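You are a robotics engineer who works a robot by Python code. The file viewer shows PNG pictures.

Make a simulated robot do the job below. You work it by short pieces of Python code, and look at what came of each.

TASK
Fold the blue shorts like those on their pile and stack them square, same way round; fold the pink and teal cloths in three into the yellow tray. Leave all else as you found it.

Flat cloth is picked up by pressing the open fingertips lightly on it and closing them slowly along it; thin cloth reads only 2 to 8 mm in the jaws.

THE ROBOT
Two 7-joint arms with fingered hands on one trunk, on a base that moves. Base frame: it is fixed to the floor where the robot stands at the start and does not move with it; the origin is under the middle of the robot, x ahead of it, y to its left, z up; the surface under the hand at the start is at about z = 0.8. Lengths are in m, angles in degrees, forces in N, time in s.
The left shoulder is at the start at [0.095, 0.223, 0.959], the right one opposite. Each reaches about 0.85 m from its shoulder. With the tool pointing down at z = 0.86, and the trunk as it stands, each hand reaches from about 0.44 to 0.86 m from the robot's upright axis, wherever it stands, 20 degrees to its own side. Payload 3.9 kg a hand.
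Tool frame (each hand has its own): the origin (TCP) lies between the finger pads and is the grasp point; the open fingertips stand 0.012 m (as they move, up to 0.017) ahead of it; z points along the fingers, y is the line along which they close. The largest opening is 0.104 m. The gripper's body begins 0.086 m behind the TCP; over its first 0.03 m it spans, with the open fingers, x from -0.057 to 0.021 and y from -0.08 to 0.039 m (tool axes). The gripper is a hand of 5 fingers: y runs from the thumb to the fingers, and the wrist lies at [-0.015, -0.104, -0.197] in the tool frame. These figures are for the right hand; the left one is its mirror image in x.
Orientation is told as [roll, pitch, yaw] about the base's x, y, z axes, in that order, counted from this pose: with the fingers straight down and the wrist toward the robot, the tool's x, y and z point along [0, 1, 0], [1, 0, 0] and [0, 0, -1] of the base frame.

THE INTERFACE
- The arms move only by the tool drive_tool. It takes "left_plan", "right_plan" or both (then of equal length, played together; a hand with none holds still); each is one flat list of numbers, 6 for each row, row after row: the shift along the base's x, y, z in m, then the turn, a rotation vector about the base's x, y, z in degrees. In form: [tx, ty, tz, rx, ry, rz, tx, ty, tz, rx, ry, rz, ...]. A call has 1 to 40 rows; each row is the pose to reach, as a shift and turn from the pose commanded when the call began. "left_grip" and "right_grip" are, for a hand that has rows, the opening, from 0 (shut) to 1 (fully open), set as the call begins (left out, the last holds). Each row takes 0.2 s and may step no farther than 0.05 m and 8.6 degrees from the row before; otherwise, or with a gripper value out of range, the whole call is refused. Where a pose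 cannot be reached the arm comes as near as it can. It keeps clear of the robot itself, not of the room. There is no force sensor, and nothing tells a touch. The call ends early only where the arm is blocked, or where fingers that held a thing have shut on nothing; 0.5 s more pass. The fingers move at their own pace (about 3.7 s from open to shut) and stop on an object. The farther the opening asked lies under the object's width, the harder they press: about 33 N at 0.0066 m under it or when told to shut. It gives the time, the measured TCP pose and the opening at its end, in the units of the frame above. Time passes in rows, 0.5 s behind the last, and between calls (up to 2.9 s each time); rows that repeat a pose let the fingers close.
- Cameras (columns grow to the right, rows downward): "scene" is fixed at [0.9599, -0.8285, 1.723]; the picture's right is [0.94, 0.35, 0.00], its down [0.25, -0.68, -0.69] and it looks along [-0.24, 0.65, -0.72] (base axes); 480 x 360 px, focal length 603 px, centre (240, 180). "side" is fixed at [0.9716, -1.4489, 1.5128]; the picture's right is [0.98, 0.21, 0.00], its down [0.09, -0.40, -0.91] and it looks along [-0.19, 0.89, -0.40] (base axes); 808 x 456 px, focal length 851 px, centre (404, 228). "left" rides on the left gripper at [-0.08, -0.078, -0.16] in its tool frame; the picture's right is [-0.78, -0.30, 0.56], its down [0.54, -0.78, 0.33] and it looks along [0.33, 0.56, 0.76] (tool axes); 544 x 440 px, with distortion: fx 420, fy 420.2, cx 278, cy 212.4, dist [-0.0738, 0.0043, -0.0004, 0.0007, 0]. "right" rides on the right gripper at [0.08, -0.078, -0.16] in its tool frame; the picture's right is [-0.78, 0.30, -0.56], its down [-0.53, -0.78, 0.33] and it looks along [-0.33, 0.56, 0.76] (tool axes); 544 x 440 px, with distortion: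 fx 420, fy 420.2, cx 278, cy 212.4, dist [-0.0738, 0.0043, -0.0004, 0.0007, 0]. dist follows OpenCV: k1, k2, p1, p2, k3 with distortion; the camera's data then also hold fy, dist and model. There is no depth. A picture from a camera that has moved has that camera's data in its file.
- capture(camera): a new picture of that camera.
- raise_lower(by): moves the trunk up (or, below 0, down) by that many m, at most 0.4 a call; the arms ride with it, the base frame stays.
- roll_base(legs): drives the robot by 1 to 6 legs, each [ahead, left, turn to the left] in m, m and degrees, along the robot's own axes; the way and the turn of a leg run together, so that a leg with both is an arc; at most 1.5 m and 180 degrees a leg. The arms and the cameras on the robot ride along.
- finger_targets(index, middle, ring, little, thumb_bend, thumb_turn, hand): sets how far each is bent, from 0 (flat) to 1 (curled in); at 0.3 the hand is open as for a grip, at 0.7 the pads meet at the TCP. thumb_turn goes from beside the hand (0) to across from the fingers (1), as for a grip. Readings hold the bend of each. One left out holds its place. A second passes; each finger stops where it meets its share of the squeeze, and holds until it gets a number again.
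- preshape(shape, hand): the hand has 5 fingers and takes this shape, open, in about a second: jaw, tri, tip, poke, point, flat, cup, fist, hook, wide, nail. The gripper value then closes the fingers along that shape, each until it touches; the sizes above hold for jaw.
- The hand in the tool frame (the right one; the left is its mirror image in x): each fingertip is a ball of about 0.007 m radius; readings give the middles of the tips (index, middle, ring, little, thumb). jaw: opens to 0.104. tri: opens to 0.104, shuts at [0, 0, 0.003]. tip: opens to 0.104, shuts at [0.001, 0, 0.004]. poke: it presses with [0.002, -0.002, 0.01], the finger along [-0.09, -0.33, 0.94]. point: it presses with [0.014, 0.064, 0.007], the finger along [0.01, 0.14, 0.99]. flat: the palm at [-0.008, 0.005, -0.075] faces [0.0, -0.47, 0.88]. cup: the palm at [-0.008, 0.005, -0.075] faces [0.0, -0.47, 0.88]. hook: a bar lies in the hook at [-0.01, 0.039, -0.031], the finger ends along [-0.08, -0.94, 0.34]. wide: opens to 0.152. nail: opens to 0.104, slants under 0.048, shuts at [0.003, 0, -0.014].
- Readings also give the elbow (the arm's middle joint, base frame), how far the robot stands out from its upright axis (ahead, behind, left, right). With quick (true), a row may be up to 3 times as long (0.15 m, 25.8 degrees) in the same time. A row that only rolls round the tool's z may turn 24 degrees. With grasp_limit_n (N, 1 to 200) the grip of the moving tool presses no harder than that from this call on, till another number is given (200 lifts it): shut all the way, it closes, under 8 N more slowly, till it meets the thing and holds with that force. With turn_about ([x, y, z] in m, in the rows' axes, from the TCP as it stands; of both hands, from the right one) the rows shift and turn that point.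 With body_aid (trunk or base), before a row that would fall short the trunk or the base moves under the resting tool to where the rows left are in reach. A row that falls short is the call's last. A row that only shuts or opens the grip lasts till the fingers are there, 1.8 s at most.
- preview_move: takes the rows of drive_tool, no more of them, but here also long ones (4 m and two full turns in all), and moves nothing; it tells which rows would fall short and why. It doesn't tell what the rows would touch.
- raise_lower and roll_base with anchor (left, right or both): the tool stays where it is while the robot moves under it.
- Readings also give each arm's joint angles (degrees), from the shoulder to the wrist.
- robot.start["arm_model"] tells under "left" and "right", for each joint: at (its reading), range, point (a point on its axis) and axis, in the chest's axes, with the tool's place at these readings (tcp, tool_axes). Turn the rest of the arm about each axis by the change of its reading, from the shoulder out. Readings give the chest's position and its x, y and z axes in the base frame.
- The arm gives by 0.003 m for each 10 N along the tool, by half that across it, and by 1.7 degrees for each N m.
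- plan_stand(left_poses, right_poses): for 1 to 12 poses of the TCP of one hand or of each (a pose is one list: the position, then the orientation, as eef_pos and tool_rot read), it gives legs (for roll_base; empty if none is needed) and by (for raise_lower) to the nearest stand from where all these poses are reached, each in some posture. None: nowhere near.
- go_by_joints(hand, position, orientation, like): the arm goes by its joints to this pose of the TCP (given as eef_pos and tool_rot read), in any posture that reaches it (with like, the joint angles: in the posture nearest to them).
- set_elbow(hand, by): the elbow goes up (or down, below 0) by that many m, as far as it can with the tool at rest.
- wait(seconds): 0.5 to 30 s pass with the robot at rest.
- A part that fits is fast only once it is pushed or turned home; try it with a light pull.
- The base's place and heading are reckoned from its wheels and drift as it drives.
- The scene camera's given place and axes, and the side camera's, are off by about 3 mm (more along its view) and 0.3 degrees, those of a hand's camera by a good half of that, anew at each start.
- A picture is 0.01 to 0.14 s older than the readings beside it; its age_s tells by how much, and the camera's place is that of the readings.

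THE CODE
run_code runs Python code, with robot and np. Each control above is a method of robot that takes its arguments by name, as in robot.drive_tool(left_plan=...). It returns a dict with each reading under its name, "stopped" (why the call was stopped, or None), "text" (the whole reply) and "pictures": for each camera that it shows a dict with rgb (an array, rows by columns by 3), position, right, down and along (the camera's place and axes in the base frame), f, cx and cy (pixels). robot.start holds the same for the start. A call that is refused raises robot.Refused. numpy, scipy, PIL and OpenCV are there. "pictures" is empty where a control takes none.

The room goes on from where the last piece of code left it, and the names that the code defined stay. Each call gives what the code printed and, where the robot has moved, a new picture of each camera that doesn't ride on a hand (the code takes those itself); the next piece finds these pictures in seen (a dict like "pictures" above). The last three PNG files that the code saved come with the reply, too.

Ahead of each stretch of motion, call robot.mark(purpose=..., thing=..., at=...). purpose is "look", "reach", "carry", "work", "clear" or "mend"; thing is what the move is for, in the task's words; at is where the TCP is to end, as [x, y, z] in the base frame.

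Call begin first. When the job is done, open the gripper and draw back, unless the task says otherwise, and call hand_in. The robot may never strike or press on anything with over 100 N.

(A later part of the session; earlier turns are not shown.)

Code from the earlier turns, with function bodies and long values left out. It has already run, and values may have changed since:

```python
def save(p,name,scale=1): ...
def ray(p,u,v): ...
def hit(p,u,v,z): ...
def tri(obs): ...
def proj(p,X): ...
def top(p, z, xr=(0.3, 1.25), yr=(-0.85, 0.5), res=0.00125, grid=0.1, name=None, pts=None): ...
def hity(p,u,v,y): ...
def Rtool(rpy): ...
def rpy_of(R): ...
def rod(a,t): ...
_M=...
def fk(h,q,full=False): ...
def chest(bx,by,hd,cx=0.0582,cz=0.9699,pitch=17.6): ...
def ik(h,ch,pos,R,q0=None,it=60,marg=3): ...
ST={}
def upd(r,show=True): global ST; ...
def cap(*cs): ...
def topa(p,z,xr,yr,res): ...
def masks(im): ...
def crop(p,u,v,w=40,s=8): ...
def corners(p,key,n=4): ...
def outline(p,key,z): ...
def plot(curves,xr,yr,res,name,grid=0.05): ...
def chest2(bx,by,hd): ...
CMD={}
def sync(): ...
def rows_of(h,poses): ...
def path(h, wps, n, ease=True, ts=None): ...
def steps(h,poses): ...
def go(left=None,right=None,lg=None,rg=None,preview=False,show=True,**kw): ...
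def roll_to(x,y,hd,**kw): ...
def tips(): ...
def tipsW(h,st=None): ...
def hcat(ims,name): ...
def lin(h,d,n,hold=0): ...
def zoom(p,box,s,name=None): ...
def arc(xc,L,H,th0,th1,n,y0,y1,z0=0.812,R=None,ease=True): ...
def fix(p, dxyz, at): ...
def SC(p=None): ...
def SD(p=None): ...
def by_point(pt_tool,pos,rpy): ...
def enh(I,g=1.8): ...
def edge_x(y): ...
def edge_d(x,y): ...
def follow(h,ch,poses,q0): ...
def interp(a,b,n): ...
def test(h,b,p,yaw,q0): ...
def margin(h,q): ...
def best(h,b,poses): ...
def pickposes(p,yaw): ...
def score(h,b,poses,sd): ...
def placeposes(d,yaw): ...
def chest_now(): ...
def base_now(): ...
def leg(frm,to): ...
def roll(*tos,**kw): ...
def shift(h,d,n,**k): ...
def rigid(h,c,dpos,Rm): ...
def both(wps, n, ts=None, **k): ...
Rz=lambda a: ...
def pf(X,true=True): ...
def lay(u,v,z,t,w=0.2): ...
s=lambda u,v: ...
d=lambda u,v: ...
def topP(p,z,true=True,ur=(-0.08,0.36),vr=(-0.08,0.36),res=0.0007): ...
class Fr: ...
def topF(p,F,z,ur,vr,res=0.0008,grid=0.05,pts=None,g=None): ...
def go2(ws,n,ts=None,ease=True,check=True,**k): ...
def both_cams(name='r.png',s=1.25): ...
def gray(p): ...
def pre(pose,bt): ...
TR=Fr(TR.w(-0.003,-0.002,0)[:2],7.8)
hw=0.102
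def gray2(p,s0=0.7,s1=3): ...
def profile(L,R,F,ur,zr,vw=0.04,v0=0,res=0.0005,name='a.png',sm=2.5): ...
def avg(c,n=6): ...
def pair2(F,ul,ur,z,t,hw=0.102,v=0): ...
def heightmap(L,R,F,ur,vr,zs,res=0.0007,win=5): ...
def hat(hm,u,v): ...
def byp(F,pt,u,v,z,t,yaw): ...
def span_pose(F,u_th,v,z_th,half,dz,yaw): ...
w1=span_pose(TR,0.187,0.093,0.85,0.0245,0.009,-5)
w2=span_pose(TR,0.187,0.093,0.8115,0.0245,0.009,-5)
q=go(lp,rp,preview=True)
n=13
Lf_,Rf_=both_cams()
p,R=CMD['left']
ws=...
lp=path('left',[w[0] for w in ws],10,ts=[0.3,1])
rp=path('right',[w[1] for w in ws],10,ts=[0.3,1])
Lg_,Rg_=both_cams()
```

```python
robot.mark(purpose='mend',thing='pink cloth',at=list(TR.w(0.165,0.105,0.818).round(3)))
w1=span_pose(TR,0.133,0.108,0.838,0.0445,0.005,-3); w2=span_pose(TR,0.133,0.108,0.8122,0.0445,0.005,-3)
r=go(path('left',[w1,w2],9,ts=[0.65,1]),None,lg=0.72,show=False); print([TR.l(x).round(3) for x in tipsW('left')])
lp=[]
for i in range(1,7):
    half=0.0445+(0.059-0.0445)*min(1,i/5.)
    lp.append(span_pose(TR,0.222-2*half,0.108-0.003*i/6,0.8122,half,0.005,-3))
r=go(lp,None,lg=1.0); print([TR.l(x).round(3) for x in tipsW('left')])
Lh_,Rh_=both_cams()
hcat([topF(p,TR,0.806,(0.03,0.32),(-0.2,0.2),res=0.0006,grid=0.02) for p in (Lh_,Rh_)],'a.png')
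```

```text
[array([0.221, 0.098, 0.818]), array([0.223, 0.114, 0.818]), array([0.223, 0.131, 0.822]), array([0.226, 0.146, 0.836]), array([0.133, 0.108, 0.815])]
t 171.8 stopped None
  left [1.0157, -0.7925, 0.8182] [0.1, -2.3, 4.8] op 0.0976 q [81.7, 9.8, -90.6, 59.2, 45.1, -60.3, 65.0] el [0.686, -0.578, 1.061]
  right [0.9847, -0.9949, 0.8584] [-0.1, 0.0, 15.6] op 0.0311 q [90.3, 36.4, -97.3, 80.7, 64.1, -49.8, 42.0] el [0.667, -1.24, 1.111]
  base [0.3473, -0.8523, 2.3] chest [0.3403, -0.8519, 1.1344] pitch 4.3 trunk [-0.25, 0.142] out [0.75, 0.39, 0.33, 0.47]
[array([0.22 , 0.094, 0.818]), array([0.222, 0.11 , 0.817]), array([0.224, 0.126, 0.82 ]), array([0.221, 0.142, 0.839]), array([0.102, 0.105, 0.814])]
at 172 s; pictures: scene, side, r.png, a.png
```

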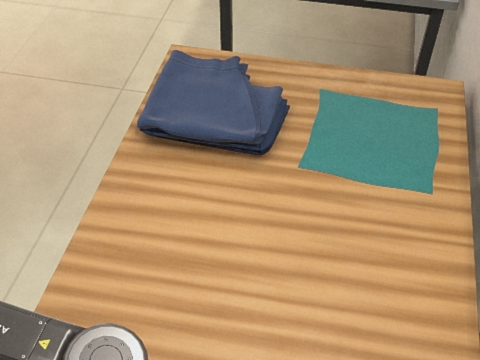

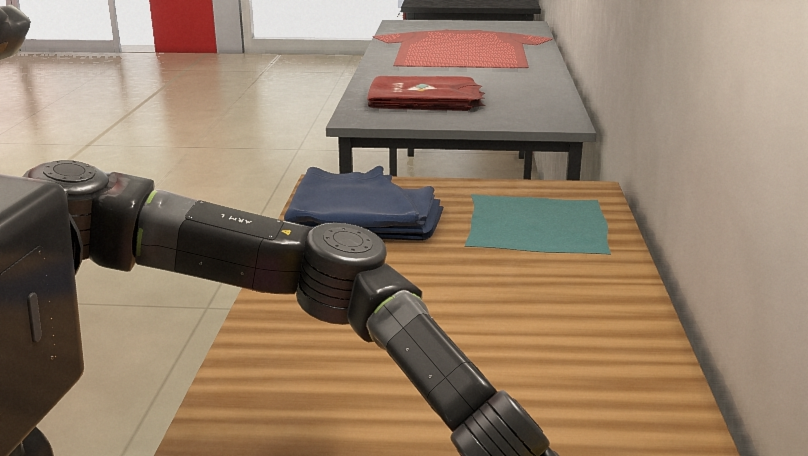

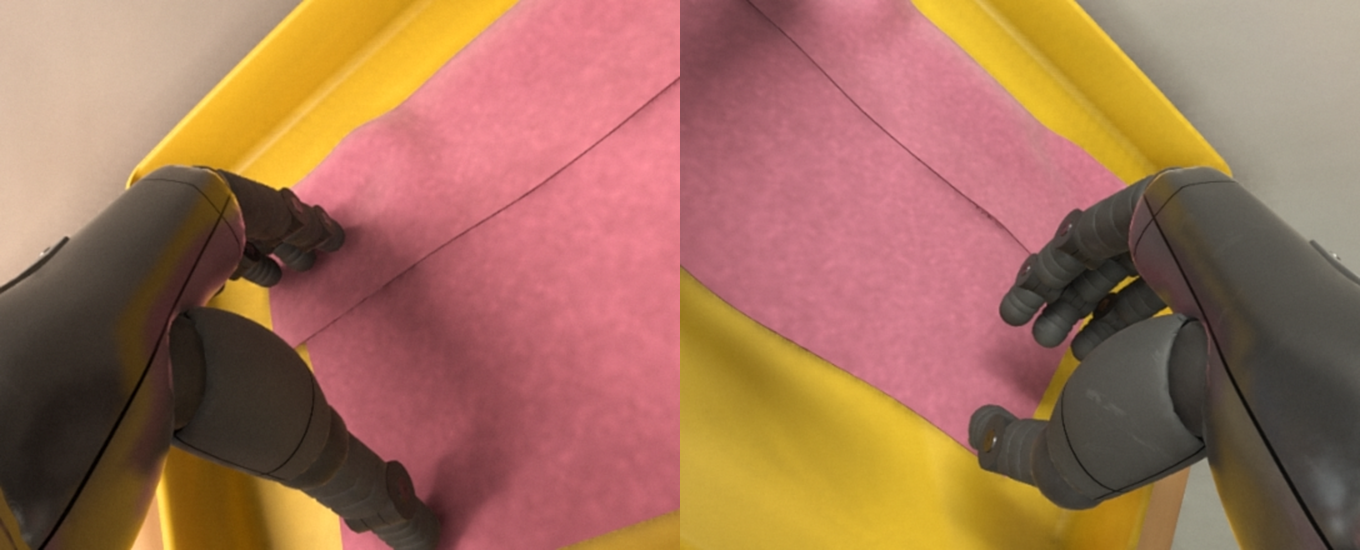

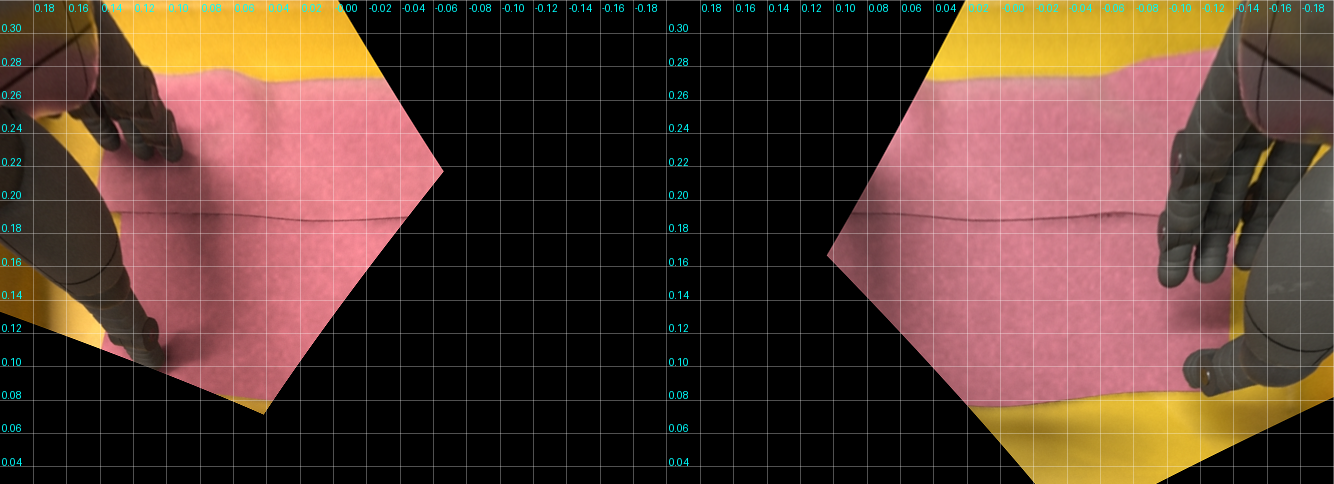

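```python
import inspect
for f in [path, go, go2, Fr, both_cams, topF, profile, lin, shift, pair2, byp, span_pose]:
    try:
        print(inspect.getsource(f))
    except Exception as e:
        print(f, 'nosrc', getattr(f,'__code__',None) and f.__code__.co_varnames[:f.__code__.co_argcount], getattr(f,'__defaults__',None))
print({k:(v if k not in('pictures','text') else None) for k,v in ST.items()})
both_cams('a.png')
```

```text
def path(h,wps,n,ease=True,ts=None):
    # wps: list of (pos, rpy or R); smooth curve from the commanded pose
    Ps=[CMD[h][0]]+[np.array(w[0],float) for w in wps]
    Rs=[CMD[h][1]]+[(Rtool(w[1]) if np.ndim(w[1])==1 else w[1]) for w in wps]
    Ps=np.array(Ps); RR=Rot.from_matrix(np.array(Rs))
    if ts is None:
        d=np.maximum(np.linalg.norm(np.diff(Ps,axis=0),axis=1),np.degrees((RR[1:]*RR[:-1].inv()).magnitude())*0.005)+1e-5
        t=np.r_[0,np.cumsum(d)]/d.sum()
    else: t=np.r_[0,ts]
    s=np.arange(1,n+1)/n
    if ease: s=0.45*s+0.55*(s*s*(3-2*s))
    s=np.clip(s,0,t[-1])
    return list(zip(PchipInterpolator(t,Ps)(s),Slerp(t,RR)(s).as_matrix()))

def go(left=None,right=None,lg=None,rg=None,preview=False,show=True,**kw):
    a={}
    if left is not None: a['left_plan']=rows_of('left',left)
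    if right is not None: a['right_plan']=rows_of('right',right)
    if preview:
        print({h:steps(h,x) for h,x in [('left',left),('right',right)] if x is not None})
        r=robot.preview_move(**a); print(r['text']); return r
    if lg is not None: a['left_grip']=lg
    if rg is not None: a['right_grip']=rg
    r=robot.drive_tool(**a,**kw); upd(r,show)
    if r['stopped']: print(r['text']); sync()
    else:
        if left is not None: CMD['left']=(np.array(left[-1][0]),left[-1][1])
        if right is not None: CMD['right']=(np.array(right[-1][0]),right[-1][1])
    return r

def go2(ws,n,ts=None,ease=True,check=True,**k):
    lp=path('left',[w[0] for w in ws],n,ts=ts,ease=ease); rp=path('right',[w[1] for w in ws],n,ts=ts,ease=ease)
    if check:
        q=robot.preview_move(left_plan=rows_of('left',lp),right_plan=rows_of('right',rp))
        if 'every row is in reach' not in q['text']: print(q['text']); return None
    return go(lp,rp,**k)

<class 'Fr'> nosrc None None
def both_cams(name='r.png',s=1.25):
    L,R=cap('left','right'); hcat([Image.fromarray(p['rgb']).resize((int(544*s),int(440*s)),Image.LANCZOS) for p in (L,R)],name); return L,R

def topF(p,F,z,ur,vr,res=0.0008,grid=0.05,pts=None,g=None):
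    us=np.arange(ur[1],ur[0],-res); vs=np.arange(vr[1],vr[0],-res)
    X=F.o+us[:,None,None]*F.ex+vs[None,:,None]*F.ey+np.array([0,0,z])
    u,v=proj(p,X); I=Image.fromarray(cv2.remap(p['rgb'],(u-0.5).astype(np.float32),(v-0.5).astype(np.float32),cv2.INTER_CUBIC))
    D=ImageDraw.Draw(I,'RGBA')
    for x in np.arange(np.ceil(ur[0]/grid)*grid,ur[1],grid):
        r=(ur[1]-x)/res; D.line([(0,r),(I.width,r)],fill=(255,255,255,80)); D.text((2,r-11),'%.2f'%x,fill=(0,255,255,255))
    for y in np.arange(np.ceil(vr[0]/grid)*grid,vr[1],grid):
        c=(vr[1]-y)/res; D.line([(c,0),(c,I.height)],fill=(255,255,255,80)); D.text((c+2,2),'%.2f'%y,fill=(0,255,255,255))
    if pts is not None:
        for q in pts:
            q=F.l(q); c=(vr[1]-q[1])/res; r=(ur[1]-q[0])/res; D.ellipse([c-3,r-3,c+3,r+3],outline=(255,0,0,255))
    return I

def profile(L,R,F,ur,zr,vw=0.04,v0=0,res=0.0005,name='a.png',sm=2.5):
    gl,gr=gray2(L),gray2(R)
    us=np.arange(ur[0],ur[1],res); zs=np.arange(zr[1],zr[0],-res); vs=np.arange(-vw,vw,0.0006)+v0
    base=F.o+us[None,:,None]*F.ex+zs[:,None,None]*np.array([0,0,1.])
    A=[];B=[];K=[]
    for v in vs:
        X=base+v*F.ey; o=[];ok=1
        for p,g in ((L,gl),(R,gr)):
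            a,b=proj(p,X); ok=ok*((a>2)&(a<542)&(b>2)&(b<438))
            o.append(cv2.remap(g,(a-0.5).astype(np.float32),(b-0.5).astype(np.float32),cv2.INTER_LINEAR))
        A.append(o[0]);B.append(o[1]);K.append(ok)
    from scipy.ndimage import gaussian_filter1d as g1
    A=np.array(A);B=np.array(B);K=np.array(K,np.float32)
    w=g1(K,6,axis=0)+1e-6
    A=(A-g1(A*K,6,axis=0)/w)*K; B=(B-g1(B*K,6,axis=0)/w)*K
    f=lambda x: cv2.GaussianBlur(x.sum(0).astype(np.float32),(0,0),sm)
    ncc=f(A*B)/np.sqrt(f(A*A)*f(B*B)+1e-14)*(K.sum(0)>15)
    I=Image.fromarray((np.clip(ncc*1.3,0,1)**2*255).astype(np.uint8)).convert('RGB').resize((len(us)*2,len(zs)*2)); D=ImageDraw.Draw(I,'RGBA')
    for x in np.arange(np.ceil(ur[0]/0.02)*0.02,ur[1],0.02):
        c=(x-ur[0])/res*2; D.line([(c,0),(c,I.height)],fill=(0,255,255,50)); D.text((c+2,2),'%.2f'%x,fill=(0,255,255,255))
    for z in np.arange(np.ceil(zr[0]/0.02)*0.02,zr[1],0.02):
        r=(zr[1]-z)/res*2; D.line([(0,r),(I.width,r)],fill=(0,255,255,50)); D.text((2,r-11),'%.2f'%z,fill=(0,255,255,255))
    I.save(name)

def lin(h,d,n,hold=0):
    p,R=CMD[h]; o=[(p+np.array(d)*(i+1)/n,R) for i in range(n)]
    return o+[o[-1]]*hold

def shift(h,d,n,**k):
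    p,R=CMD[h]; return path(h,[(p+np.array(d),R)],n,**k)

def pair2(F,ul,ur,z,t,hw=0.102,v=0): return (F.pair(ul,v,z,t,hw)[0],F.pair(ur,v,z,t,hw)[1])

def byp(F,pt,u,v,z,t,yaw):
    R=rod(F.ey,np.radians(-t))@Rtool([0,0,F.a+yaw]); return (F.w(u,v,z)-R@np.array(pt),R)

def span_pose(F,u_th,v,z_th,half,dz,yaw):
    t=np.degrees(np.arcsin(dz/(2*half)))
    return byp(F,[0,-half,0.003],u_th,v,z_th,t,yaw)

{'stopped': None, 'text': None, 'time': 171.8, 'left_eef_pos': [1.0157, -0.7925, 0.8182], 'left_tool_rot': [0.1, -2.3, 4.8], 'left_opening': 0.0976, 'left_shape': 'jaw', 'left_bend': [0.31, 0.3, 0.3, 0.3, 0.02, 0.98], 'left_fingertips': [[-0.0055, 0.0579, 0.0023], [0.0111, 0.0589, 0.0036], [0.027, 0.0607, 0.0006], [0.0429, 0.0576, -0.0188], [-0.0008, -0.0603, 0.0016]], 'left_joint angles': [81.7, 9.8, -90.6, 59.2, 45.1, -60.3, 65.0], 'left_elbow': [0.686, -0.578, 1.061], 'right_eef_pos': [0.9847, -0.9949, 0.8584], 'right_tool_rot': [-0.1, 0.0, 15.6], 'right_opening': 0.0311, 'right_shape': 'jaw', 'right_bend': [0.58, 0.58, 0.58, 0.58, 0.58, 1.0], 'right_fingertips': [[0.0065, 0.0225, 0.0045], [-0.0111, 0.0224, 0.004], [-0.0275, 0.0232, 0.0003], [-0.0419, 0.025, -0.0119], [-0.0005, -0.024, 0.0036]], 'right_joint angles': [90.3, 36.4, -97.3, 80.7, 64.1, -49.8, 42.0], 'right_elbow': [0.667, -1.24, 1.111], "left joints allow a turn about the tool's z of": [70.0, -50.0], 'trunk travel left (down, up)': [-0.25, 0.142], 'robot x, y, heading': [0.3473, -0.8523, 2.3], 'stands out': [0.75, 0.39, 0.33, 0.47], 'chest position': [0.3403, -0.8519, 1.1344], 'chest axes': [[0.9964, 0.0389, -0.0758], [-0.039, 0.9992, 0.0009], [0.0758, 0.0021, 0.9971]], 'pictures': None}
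at 173 s; pictures: a.png
```

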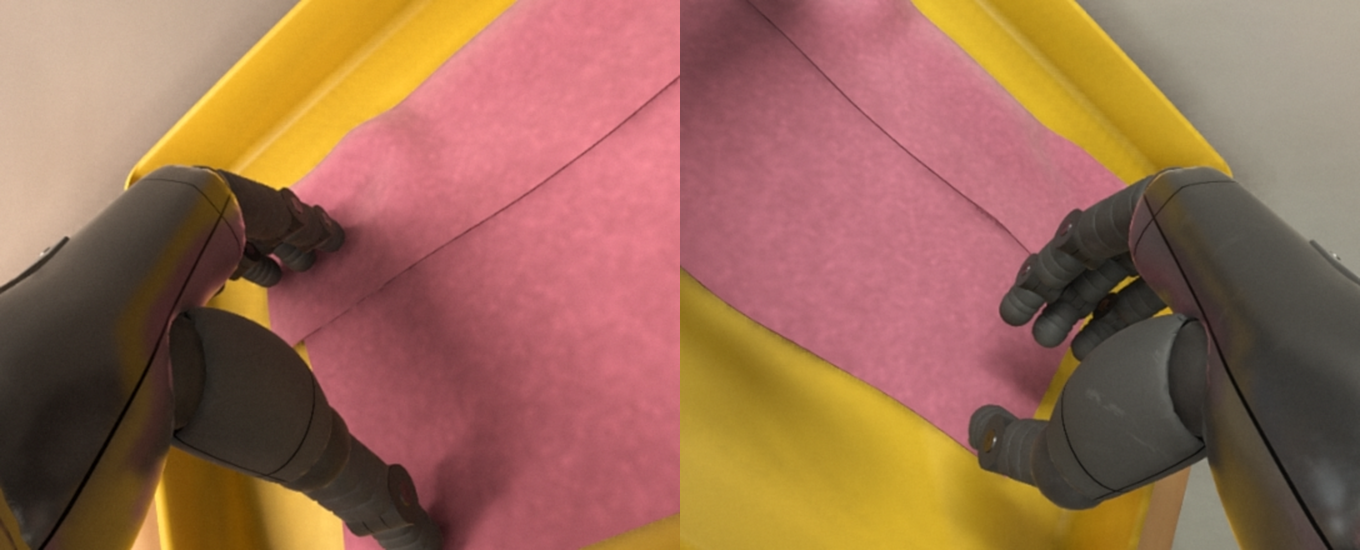

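```python
print(TR.o,TR.a, [ (h,TR.l(CMD[h][0])) for h in CMD])
L,R=cap('left','right')
hcat([topF(p,TR,0.807,(0,0.33),(-0.2,0.2),res=0.0007,grid=0.02) for p in (L,R)],'a.png')
```

```text
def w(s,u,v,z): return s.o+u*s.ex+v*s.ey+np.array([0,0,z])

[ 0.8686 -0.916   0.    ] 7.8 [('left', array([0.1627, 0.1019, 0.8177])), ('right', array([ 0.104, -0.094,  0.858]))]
at 173 s; pictures: a.png
```

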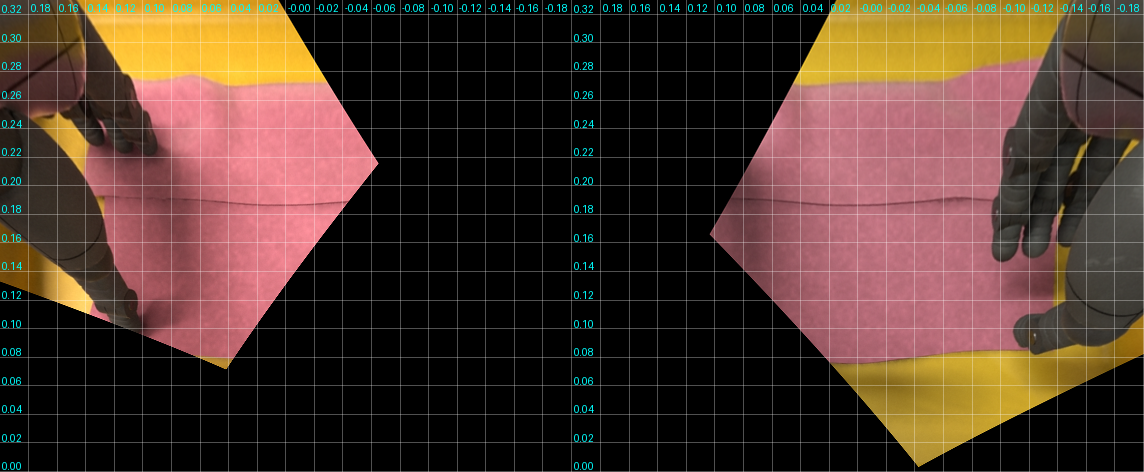

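```python
pl,pr=TR.pair(0.097,0.0,0.842,0,hw=0.102)
robot.mark(purpose='reach',thing='pink cloth',at=[float(x) for x in pl[0]])
go(left=path('left',[(CMD['left'][0]+np.array([0,0,0.022]),CMD['left'][1])],2,ease=False),show=False)
go2([(TR.pair(0.13,0,0.848,0,hw=0.102)[0],(CMD['right'][0]*0.5+pr[0]*0.5,pr[1])),(pl,pr)],8,lg=0.3,rg=0.3)
L,R=cap('left','right')
hcat([topF(p,TR,0.807,(0,0.33),(-0.2,0.2),res=0.0007,grid=0.02) for p in (L,R)],'a.png')
both_cams('b.png')
```

```text
t 175.6 stopped None
  left [0.9512, -0.8008, 0.8416] [0.2, 0.2, -0.1] op 0.0311 q [83.6, 17.6, -90.5, 79.5, 46.4, -68.1, 68.5] el [0.678, -0.534, 1.073]
  right [0.9786, -1.0034, 0.8423] [-0.1, 0.0, 15.6] op 0.0311 q [88.6, 37.9, -97.6, 81.9, 62.2, -48.4, 42.8] el [0.662, -1.247, 1.103]
  base [0.3473, -0.8523, 2.3] chest [0.3404, -0.8517, 1.1345] pitch 4.4 trunk [-0.25, 0.142] out [0.69, 0.39, 0.37, 0.48]
at 176 s; pictures: scene, side, a.png, b.png
```

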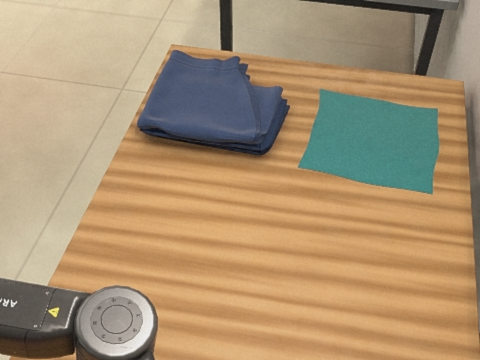

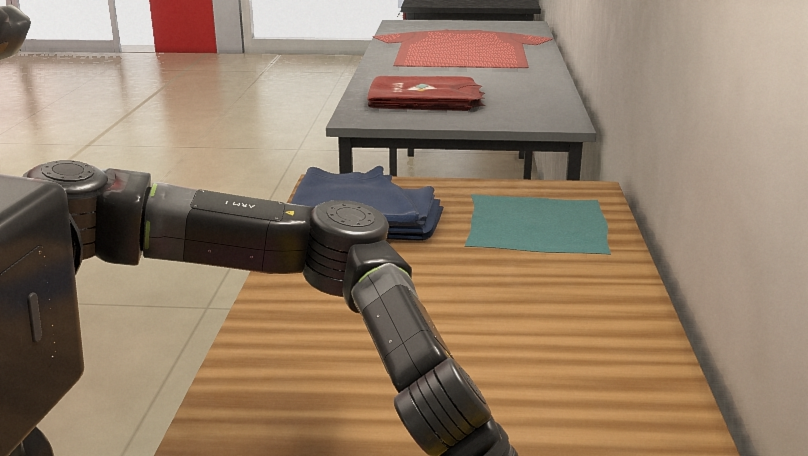

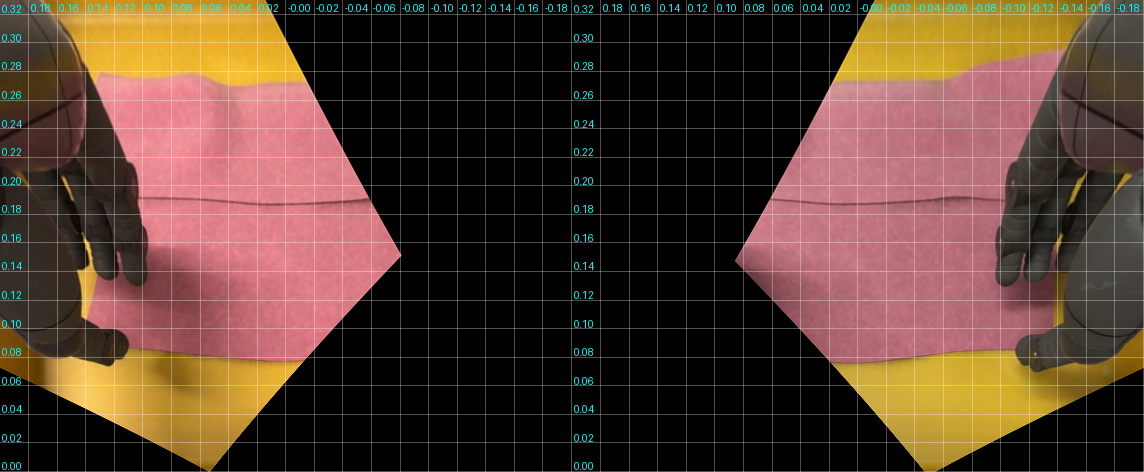

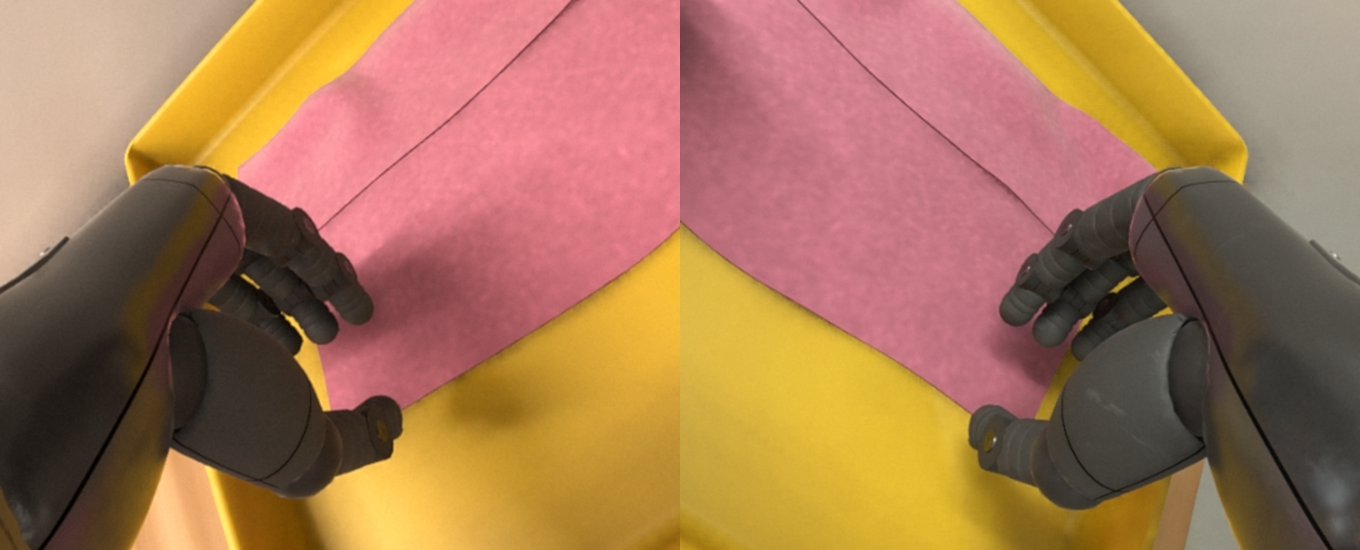

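```python
p0=TR.pair(0.101,0.0,0.8135,0,hw=0.102)
robot.mark(purpose='reach',thing='pink cloth',at=[float(x) for x in p0[0][0]])
go2([p0],4,show=False)
print([TR.l(ST[h+'_eef_pos']).round(4) for h in ['left','right']])
p1=TR.pair(0.115,0.0,0.8135,0,hw=0.102)
go2([p1,p1],8,ts=[0.75,1],ease=False,lg=0,rg=0)
print([TR.l(ST[h+'_eef_pos']).round(4) for h in ['left','right']])
both_cams('b.png')
```

```text
[array([0.1013, 0.1023, 0.8179]), array([ 0.1017, -0.1012,  0.8184])]
t 179.1 stopped None
  left [0.9694, -0.7999, 0.8187] [-0.2, -0.3, -0.3] op 0.0 q [81.9, 15.4, -91.6, 72.7, 45.9, -62.9, 66.5] el [0.68, -0.547, 1.062]
  right [0.9978, -1.0002, 0.8186] [0.0, -0.2, 15.6] op 0.0 q [85.6, 34.1, -97.0, 74.0, 63.1, -45.2, 39.2] el [0.671, -1.228, 1.087]
  base [0.3474, -0.8523, 2.3] chest [0.3383, -0.8517, 1.1341] pitch 4.3 trunk [-0.25, 0.142] out [0.69, 0.39, 0.36, 0.46]
[array([0.1156, 0.1013, 0.8187]), array([ 0.1166, -0.101 ,  0.8186])]
at 179 s; pictures: scene, side, b.png
```

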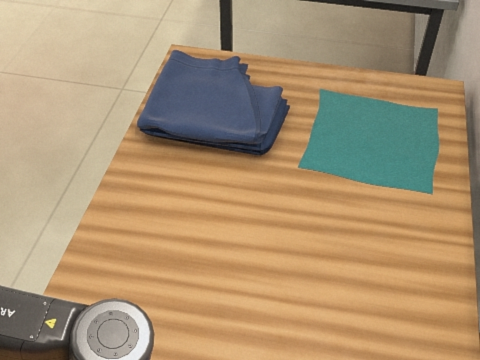

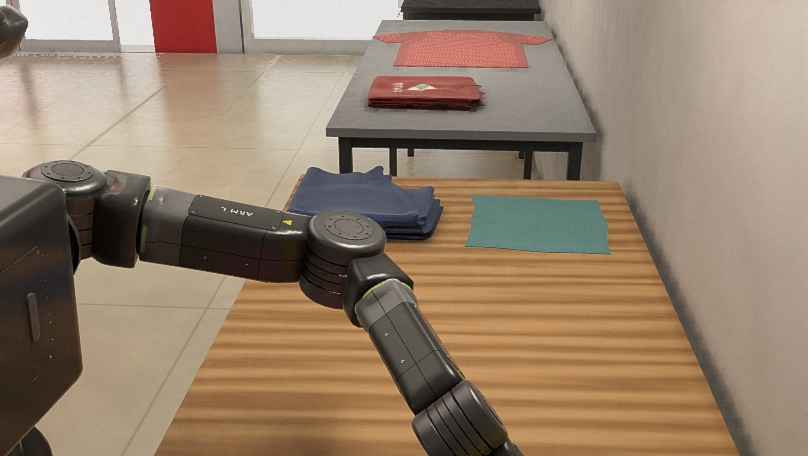

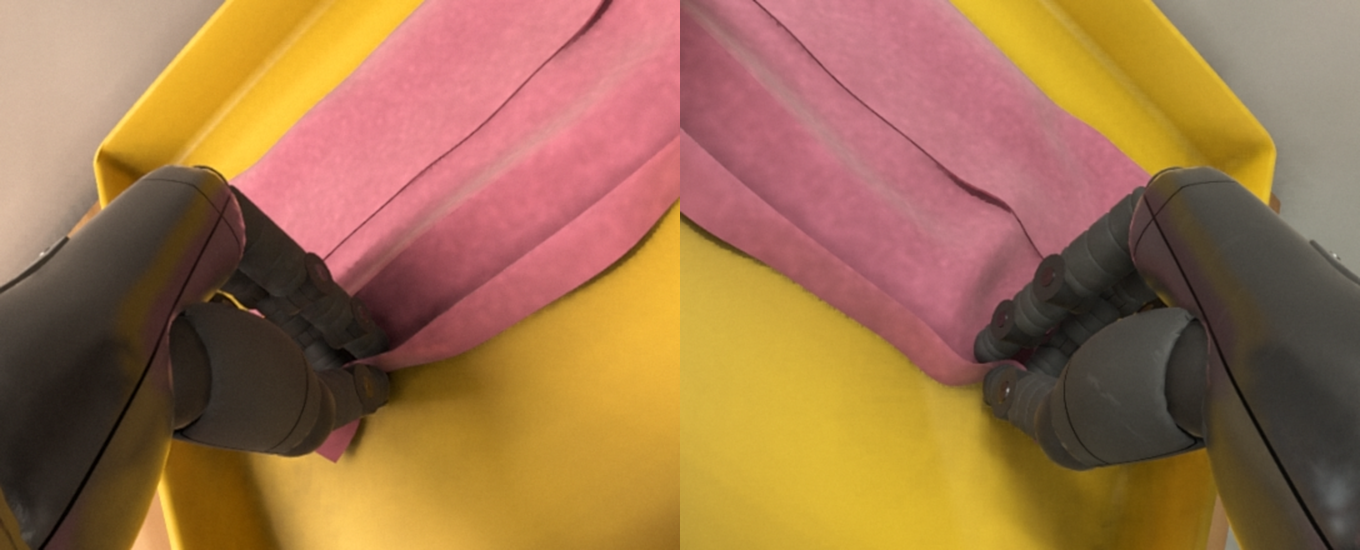

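```python
L,R=avg('left',4),avg('right',4)
profile(L,R,TR,(0.06,0.31),(0.795,0.87),vw=0.04,name='a.png')
hcat([topF(p,TR,0.812,(0,0.33),(-0.2,0.2),res=0.0007,grid=0.02) for p in (L,R)],'c.png')
hcat([zoom(L,(220,220,420,400),3),zoom(R,(130,200,330,380),3)],'b.png')
```

```text
at 179 s; pictures: a.png, c.png, b.png
```

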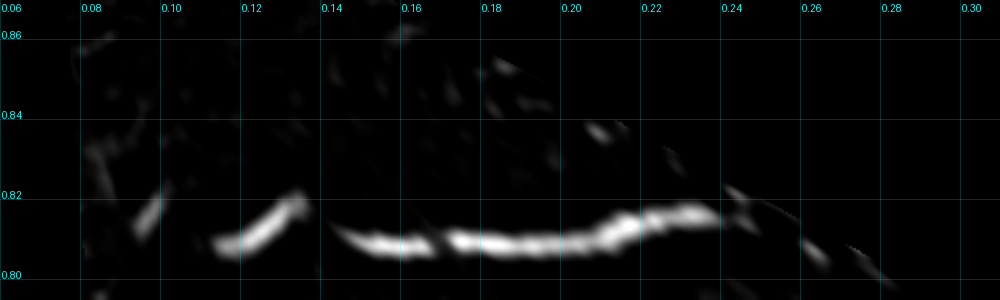

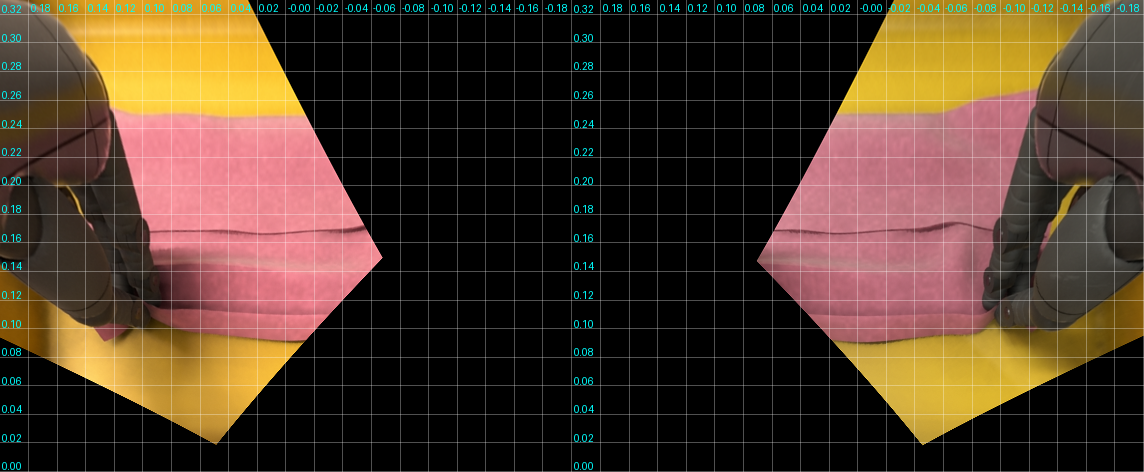

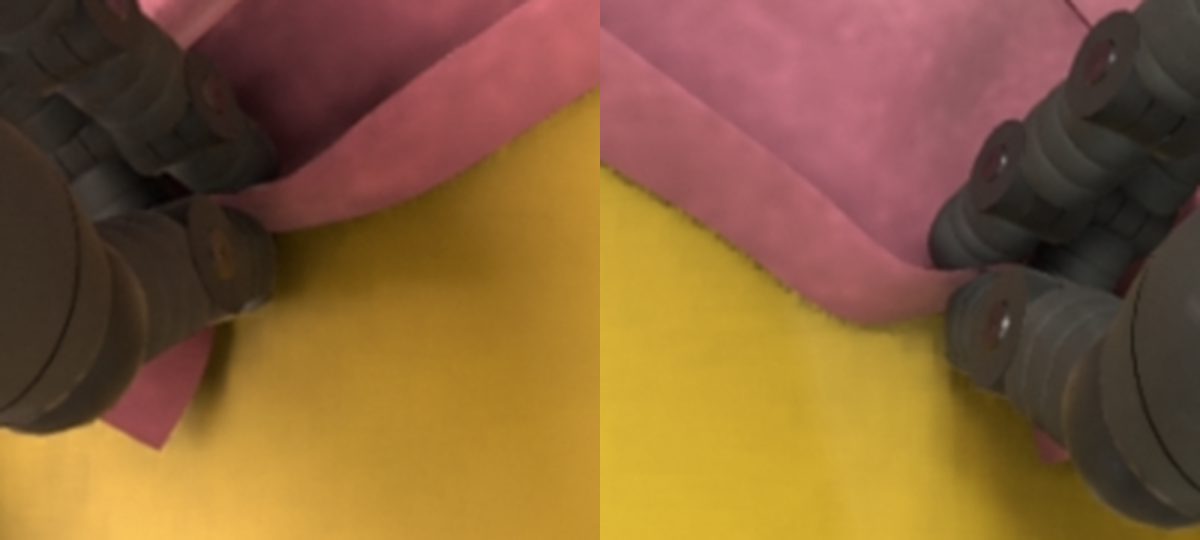

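```python
W=[TR.pair(0.122,0,0.845,0,hw=0.102),TR.pair(0.15,0,0.868,0,hw=0.102),TR.pair(0.183,0,0.86,0,hw=0.102),TR.pair(0.2,0,0.84,0,hw=0.102)]
robot.mark(purpose='work',thing='pink cloth',at=[float(x) for x in W[-1][0][0]])
go2(W,10)
L,R=avg('left',4),avg('right',4)
profile(L,R,TR,(0.1,0.33),(0.795,0.87),vw=0.04,name='a.png')
hcat([topF(p,TR,0.812,(0,0.33),(-0.2,0.2),res=0.0007,grid=0.02) for p in (L,R)],'c.png')
both_cams('b.png')
```

```text
t 181.9 stopped None
  left [1.0536, -0.7874, 0.8399] [-0.1, 0.0, -0.2] op 0.0 q [83.5, 4.2, -85.9, 42.4, 55.0, -55.4, 45.0] el [0.691, -0.61, 1.073]
  right [1.0815, -0.9887, 0.8399] [0.0, 0.1, 15.7] op 0.0 q [85.6, 17.9, -90.7, 41.0, 78.7, -45.4, 13.8] el [0.703, -1.142, 1.085]
  base [0.3473, -0.8523, 2.3] chest [0.3414, -0.8515, 1.1348] pitch 4.4 trunk [-0.25, 0.142] out [0.78, 0.39, 0.3, 0.37]
at 182 s; pictures: scene, side, a.png, c.png, b.png
```

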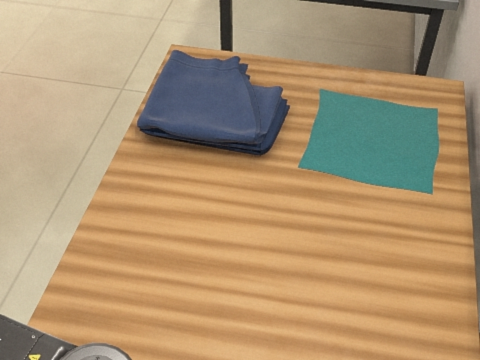

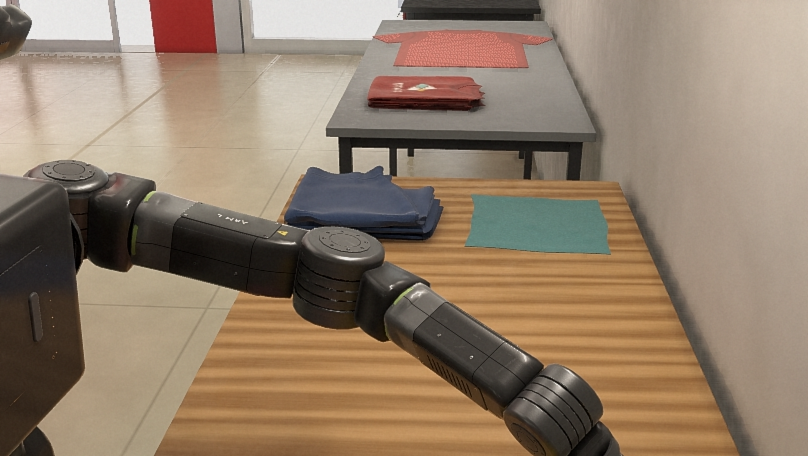

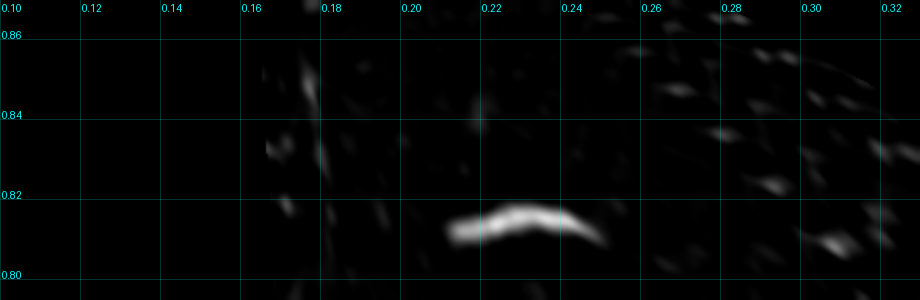

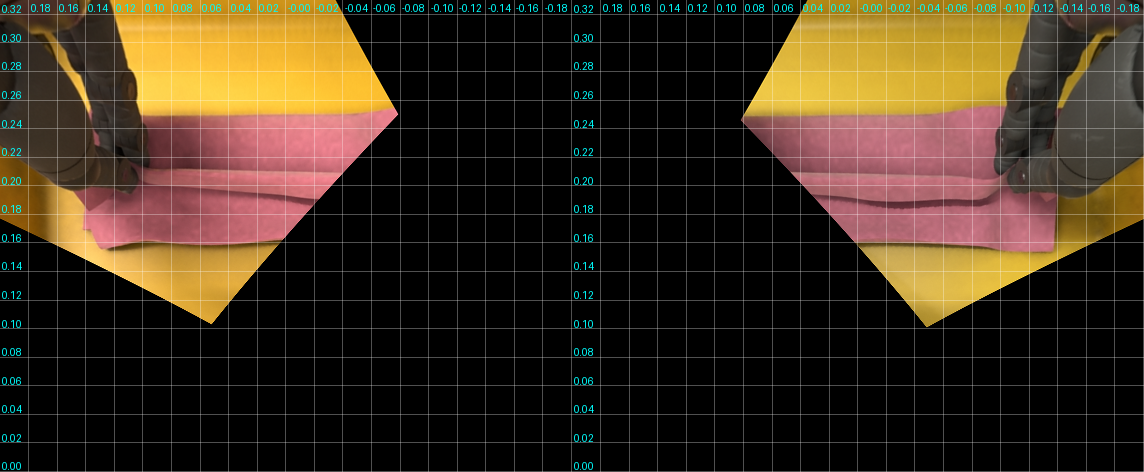

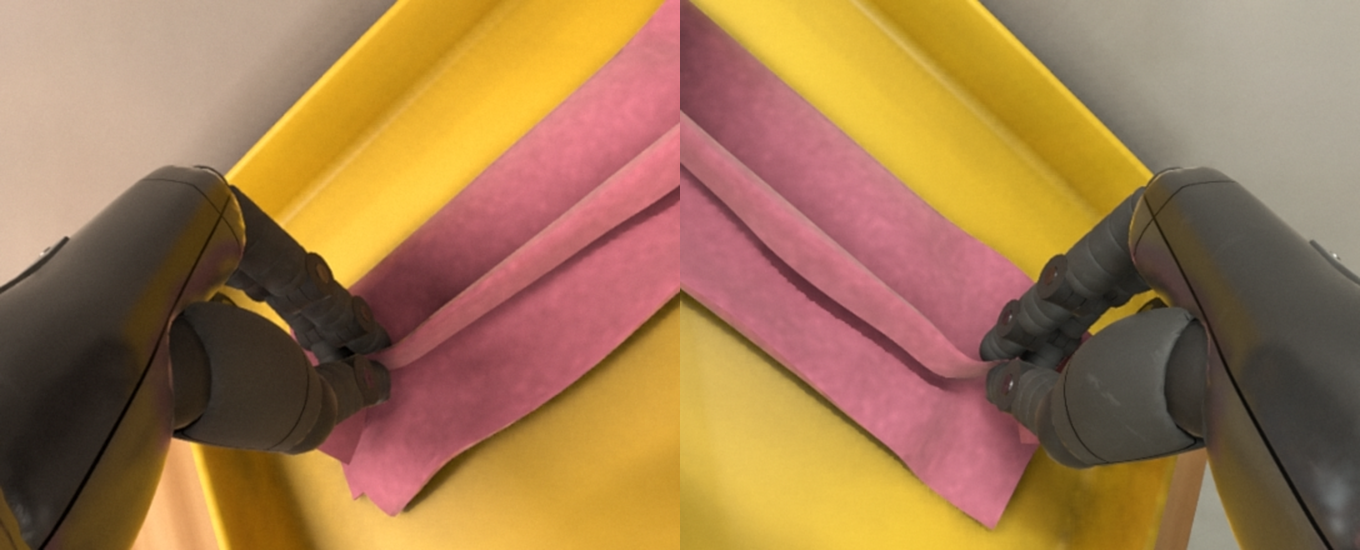

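```python
a=TR.pair(0.203,0,0.831,2,hw=0.102)
robot.mark(purpose='clear',thing='pink cloth',at=[float(x) for x in TR.pair(0.232,0,0.835,6,hw=0.102)[0][0]])
go2([a],2,show=False)
go2([TR.pair(0.232,0,0.835,6,hw=0.102)],9,ease=False,lg=0.5,rg=0.5)
L,R=avg('left',4),avg('right',4)
profile(L,R,TR,(0.1,0.33),(0.795,0.87),vw=0.04,name='a.png')
hcat([topF(p,TR,0.812,(0,0.33),(-0.2,0.2),res=0.0007,grid=0.02) for p in (L,R)],'c.png')
both_cams('b.png')
```

```text
t 185.9 stopped None
  left [1.0853, -0.782, 0.8349] [1.0, -5.9, -0.2] op 0.0518 q [82.5, -0.1, -86.0, 32.5, 51.3, -47.5, 43.2] el [0.69, -0.635, 1.067]
  right [1.1125, -0.9855, 0.835] [-0.7, -5.7, 15.6] op 0.0522 q [83.5, 12.8, -87.7, 30.3, 79.1, -38.3, 7.1] el [0.706, -1.113, 1.073]
  base [0.3473, -0.8523, 2.3] chest [0.3412, -0.8515, 1.1348] pitch 4.4 trunk [-0.25, 0.142] out [0.83, 0.39, 0.28, 0.34]
at 186 s; pictures: scene, side, a.png, c.png, b.png
```

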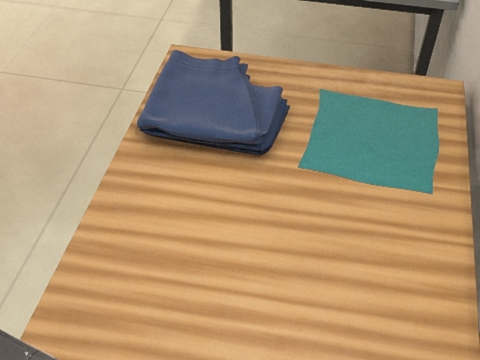

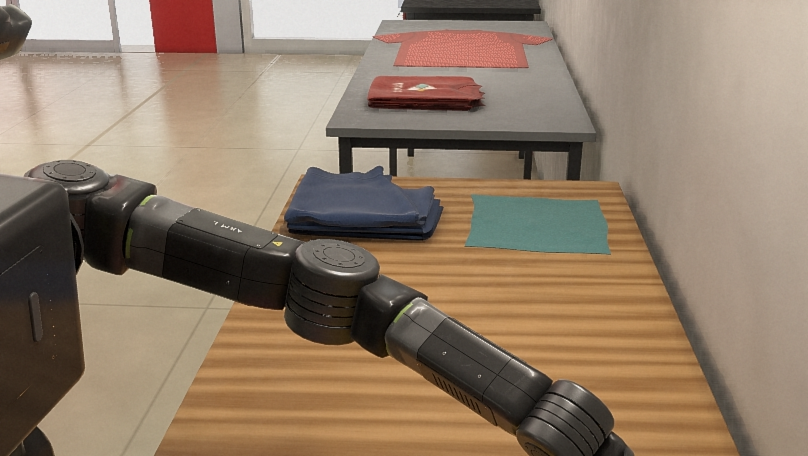

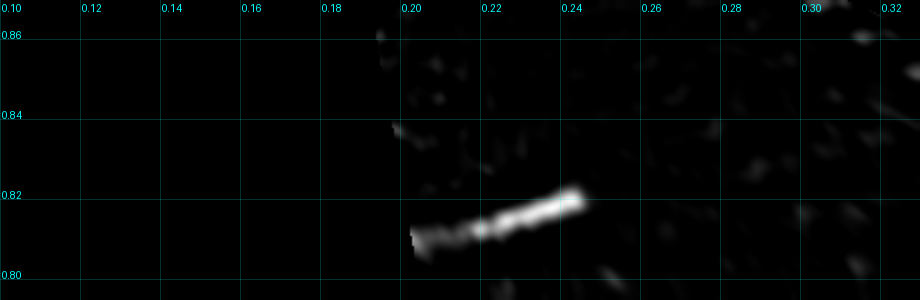

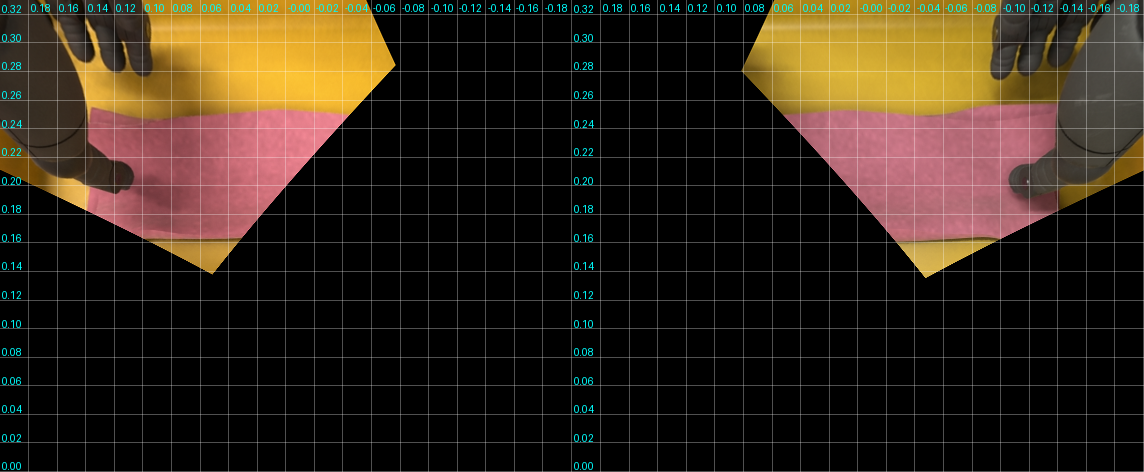

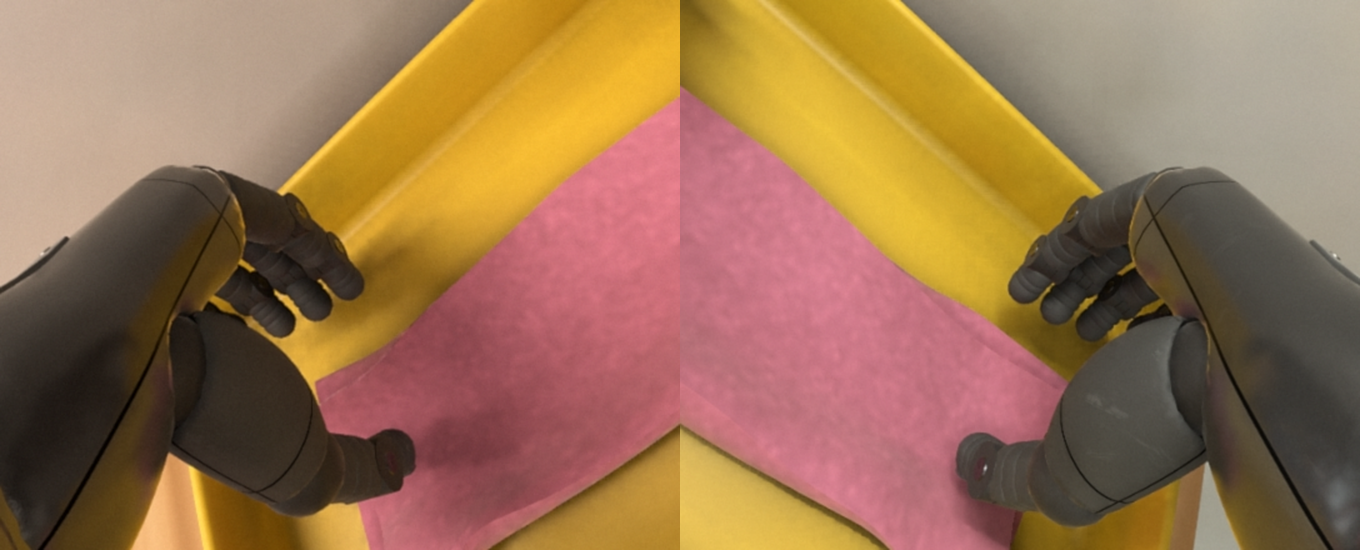

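```python
print(robot.start['chest position'],robot.start['chest axes'])
print(_M['left']['rg'],_M['right']['rg'])
S=SC(avg('scene',6))
top(S,0.801,xr=(0.4,1.15),yr=(-0.5,0.45),res=0.001,grid=0.05,name='a.png');
```

```text
[0.0595, 0.0003, 0.9699] [[0.9532, 0.0, -0.3024], [0.0, 1.0, -0.0002], [0.3024, 0.0002, 0.9532]]
[[ -66.  170.]
 [ -23.  147.]
 [-147.  147.]
 [   2.  144.]
 [-164.  164.]
 [-115.  115.]
 [-172.  172.]] [[ -66.  170.]
 [ -23.  147.]
 [-147.  147.]
 [   2.  144.]
 [-164.  164.]
 [-115.  115.]
 [-172.  172.]]
at 186 s; pictures: a.png
```

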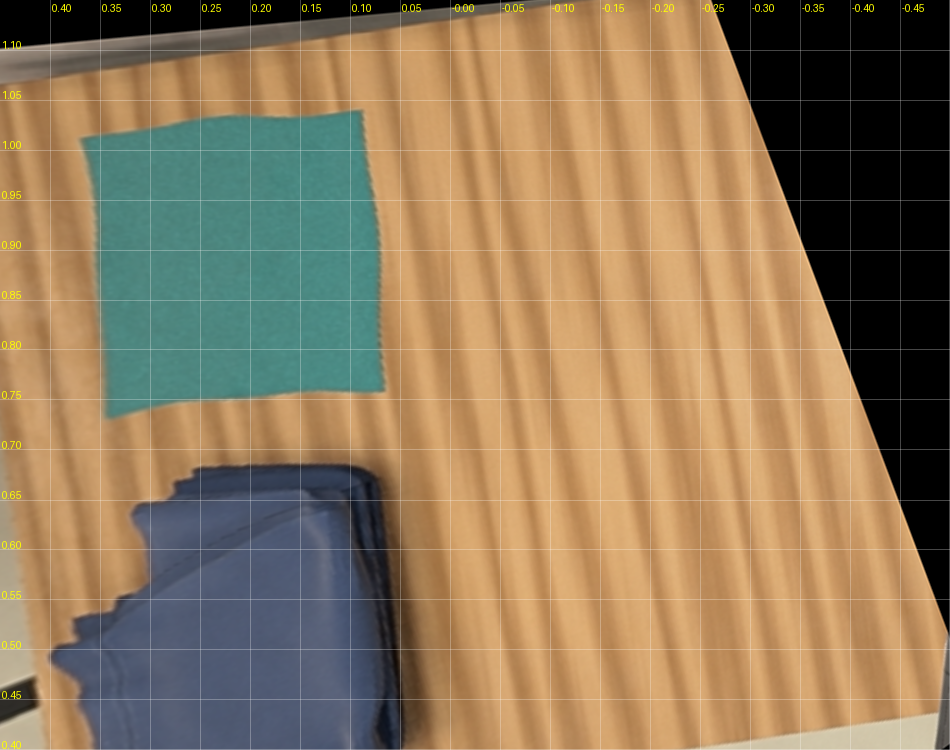

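```python
T1=Fr([0.7495,0.205,0],4.3) if True else None
print(T1.o,T1.ex)
seq=[(0.015,0.86,0),(0.015,0.812,0),(0.01,0.87,8),(0,0.93,15),(-0.02,0.865,0),(0.035,0.83,0),(0.1,0.86,0),(0.165,0.84,0),(0.165,0.81,0),(0.1,0.87,0),(0.03,0.83,0),(-0.005,0.81,0),(0.02,0.87,8),(0.04,0.95,20)]
for b in [(0.225,-0.02,8),(0.225,-0.02,12),(0.225,-0.02,16),(0.225,-0.02,20),(0.228,-0.01,14)]:
    s=''
    for i,h in enumerate(['left','right']):
        poses=[T1.pair(u,0,z,t,hw=0.102)[i] for u,z,t in seq]
        w,m,o=score(h,b,poses,ST[h+'_joint angles'])
        s+=' %s err %.4f marg %.0f minelbow %.0f q6 %.0f..%.0f q2 min %.0f|'%(h,w,m,min(x[0][3] for x in o),min(x[0][5] for x in o),max(x[0][5] for x in o),min(x[0][1] for x in o))
    print(b,'edge %.3f leg %.3f'%(edge_d(b[0],b[1]),np.hypot(b[0]-0.368,b[1]-0.347)),s)
```

```text
[0.7495 0.205  0.    ] [0.9972 0.075  0.    ]
(0.225, -0.02, 8) edge 0.144 leg 0.394  left err 0.0001 marg 32 minelbow 39 q6 -55..-44 q2 min 24| right err 0.0027 marg 6 minelbow 10 q6 -80..-46 q2 min -17|
(0.225, -0.02, 12) edge 0.144 leg 0.394  left err 0.0001 marg 25 minelbow 27 q6 -55..-44 q2 min 14| right err 0.0001 marg 19 minelbow 29 q6 -82..-50 q2 min -4|
(0.225, -0.02, 16) edge 0.144 leg 0.394  left err 0.0049 marg 6 minelbow 8 q6 -55..-43 q2 min 1| right err 0.0002 marg 28 minelbow 41 q6 -85..-52 q2 min 5|
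(0.225, -0.02, 20) edge 0.144 leg 0.394  left err 0.0165 marg 6 minelbow 8 q6 -55..-41 q2 min -4| right err 0.0002 marg 28 minelbow 49 q6 -87..-54 q2 min 13|
(0.228, -0.01, 14) edge 0.140 leg 0.383  left err 0.0001 marg 21 minelbow 23 q6 -56..-44 q2 min 9| right err 0.0002 marg 27 minelbow 41 q6 -84..-52 q2 min 4|
at 186 s; pictures: none, as the robot has not moved
```

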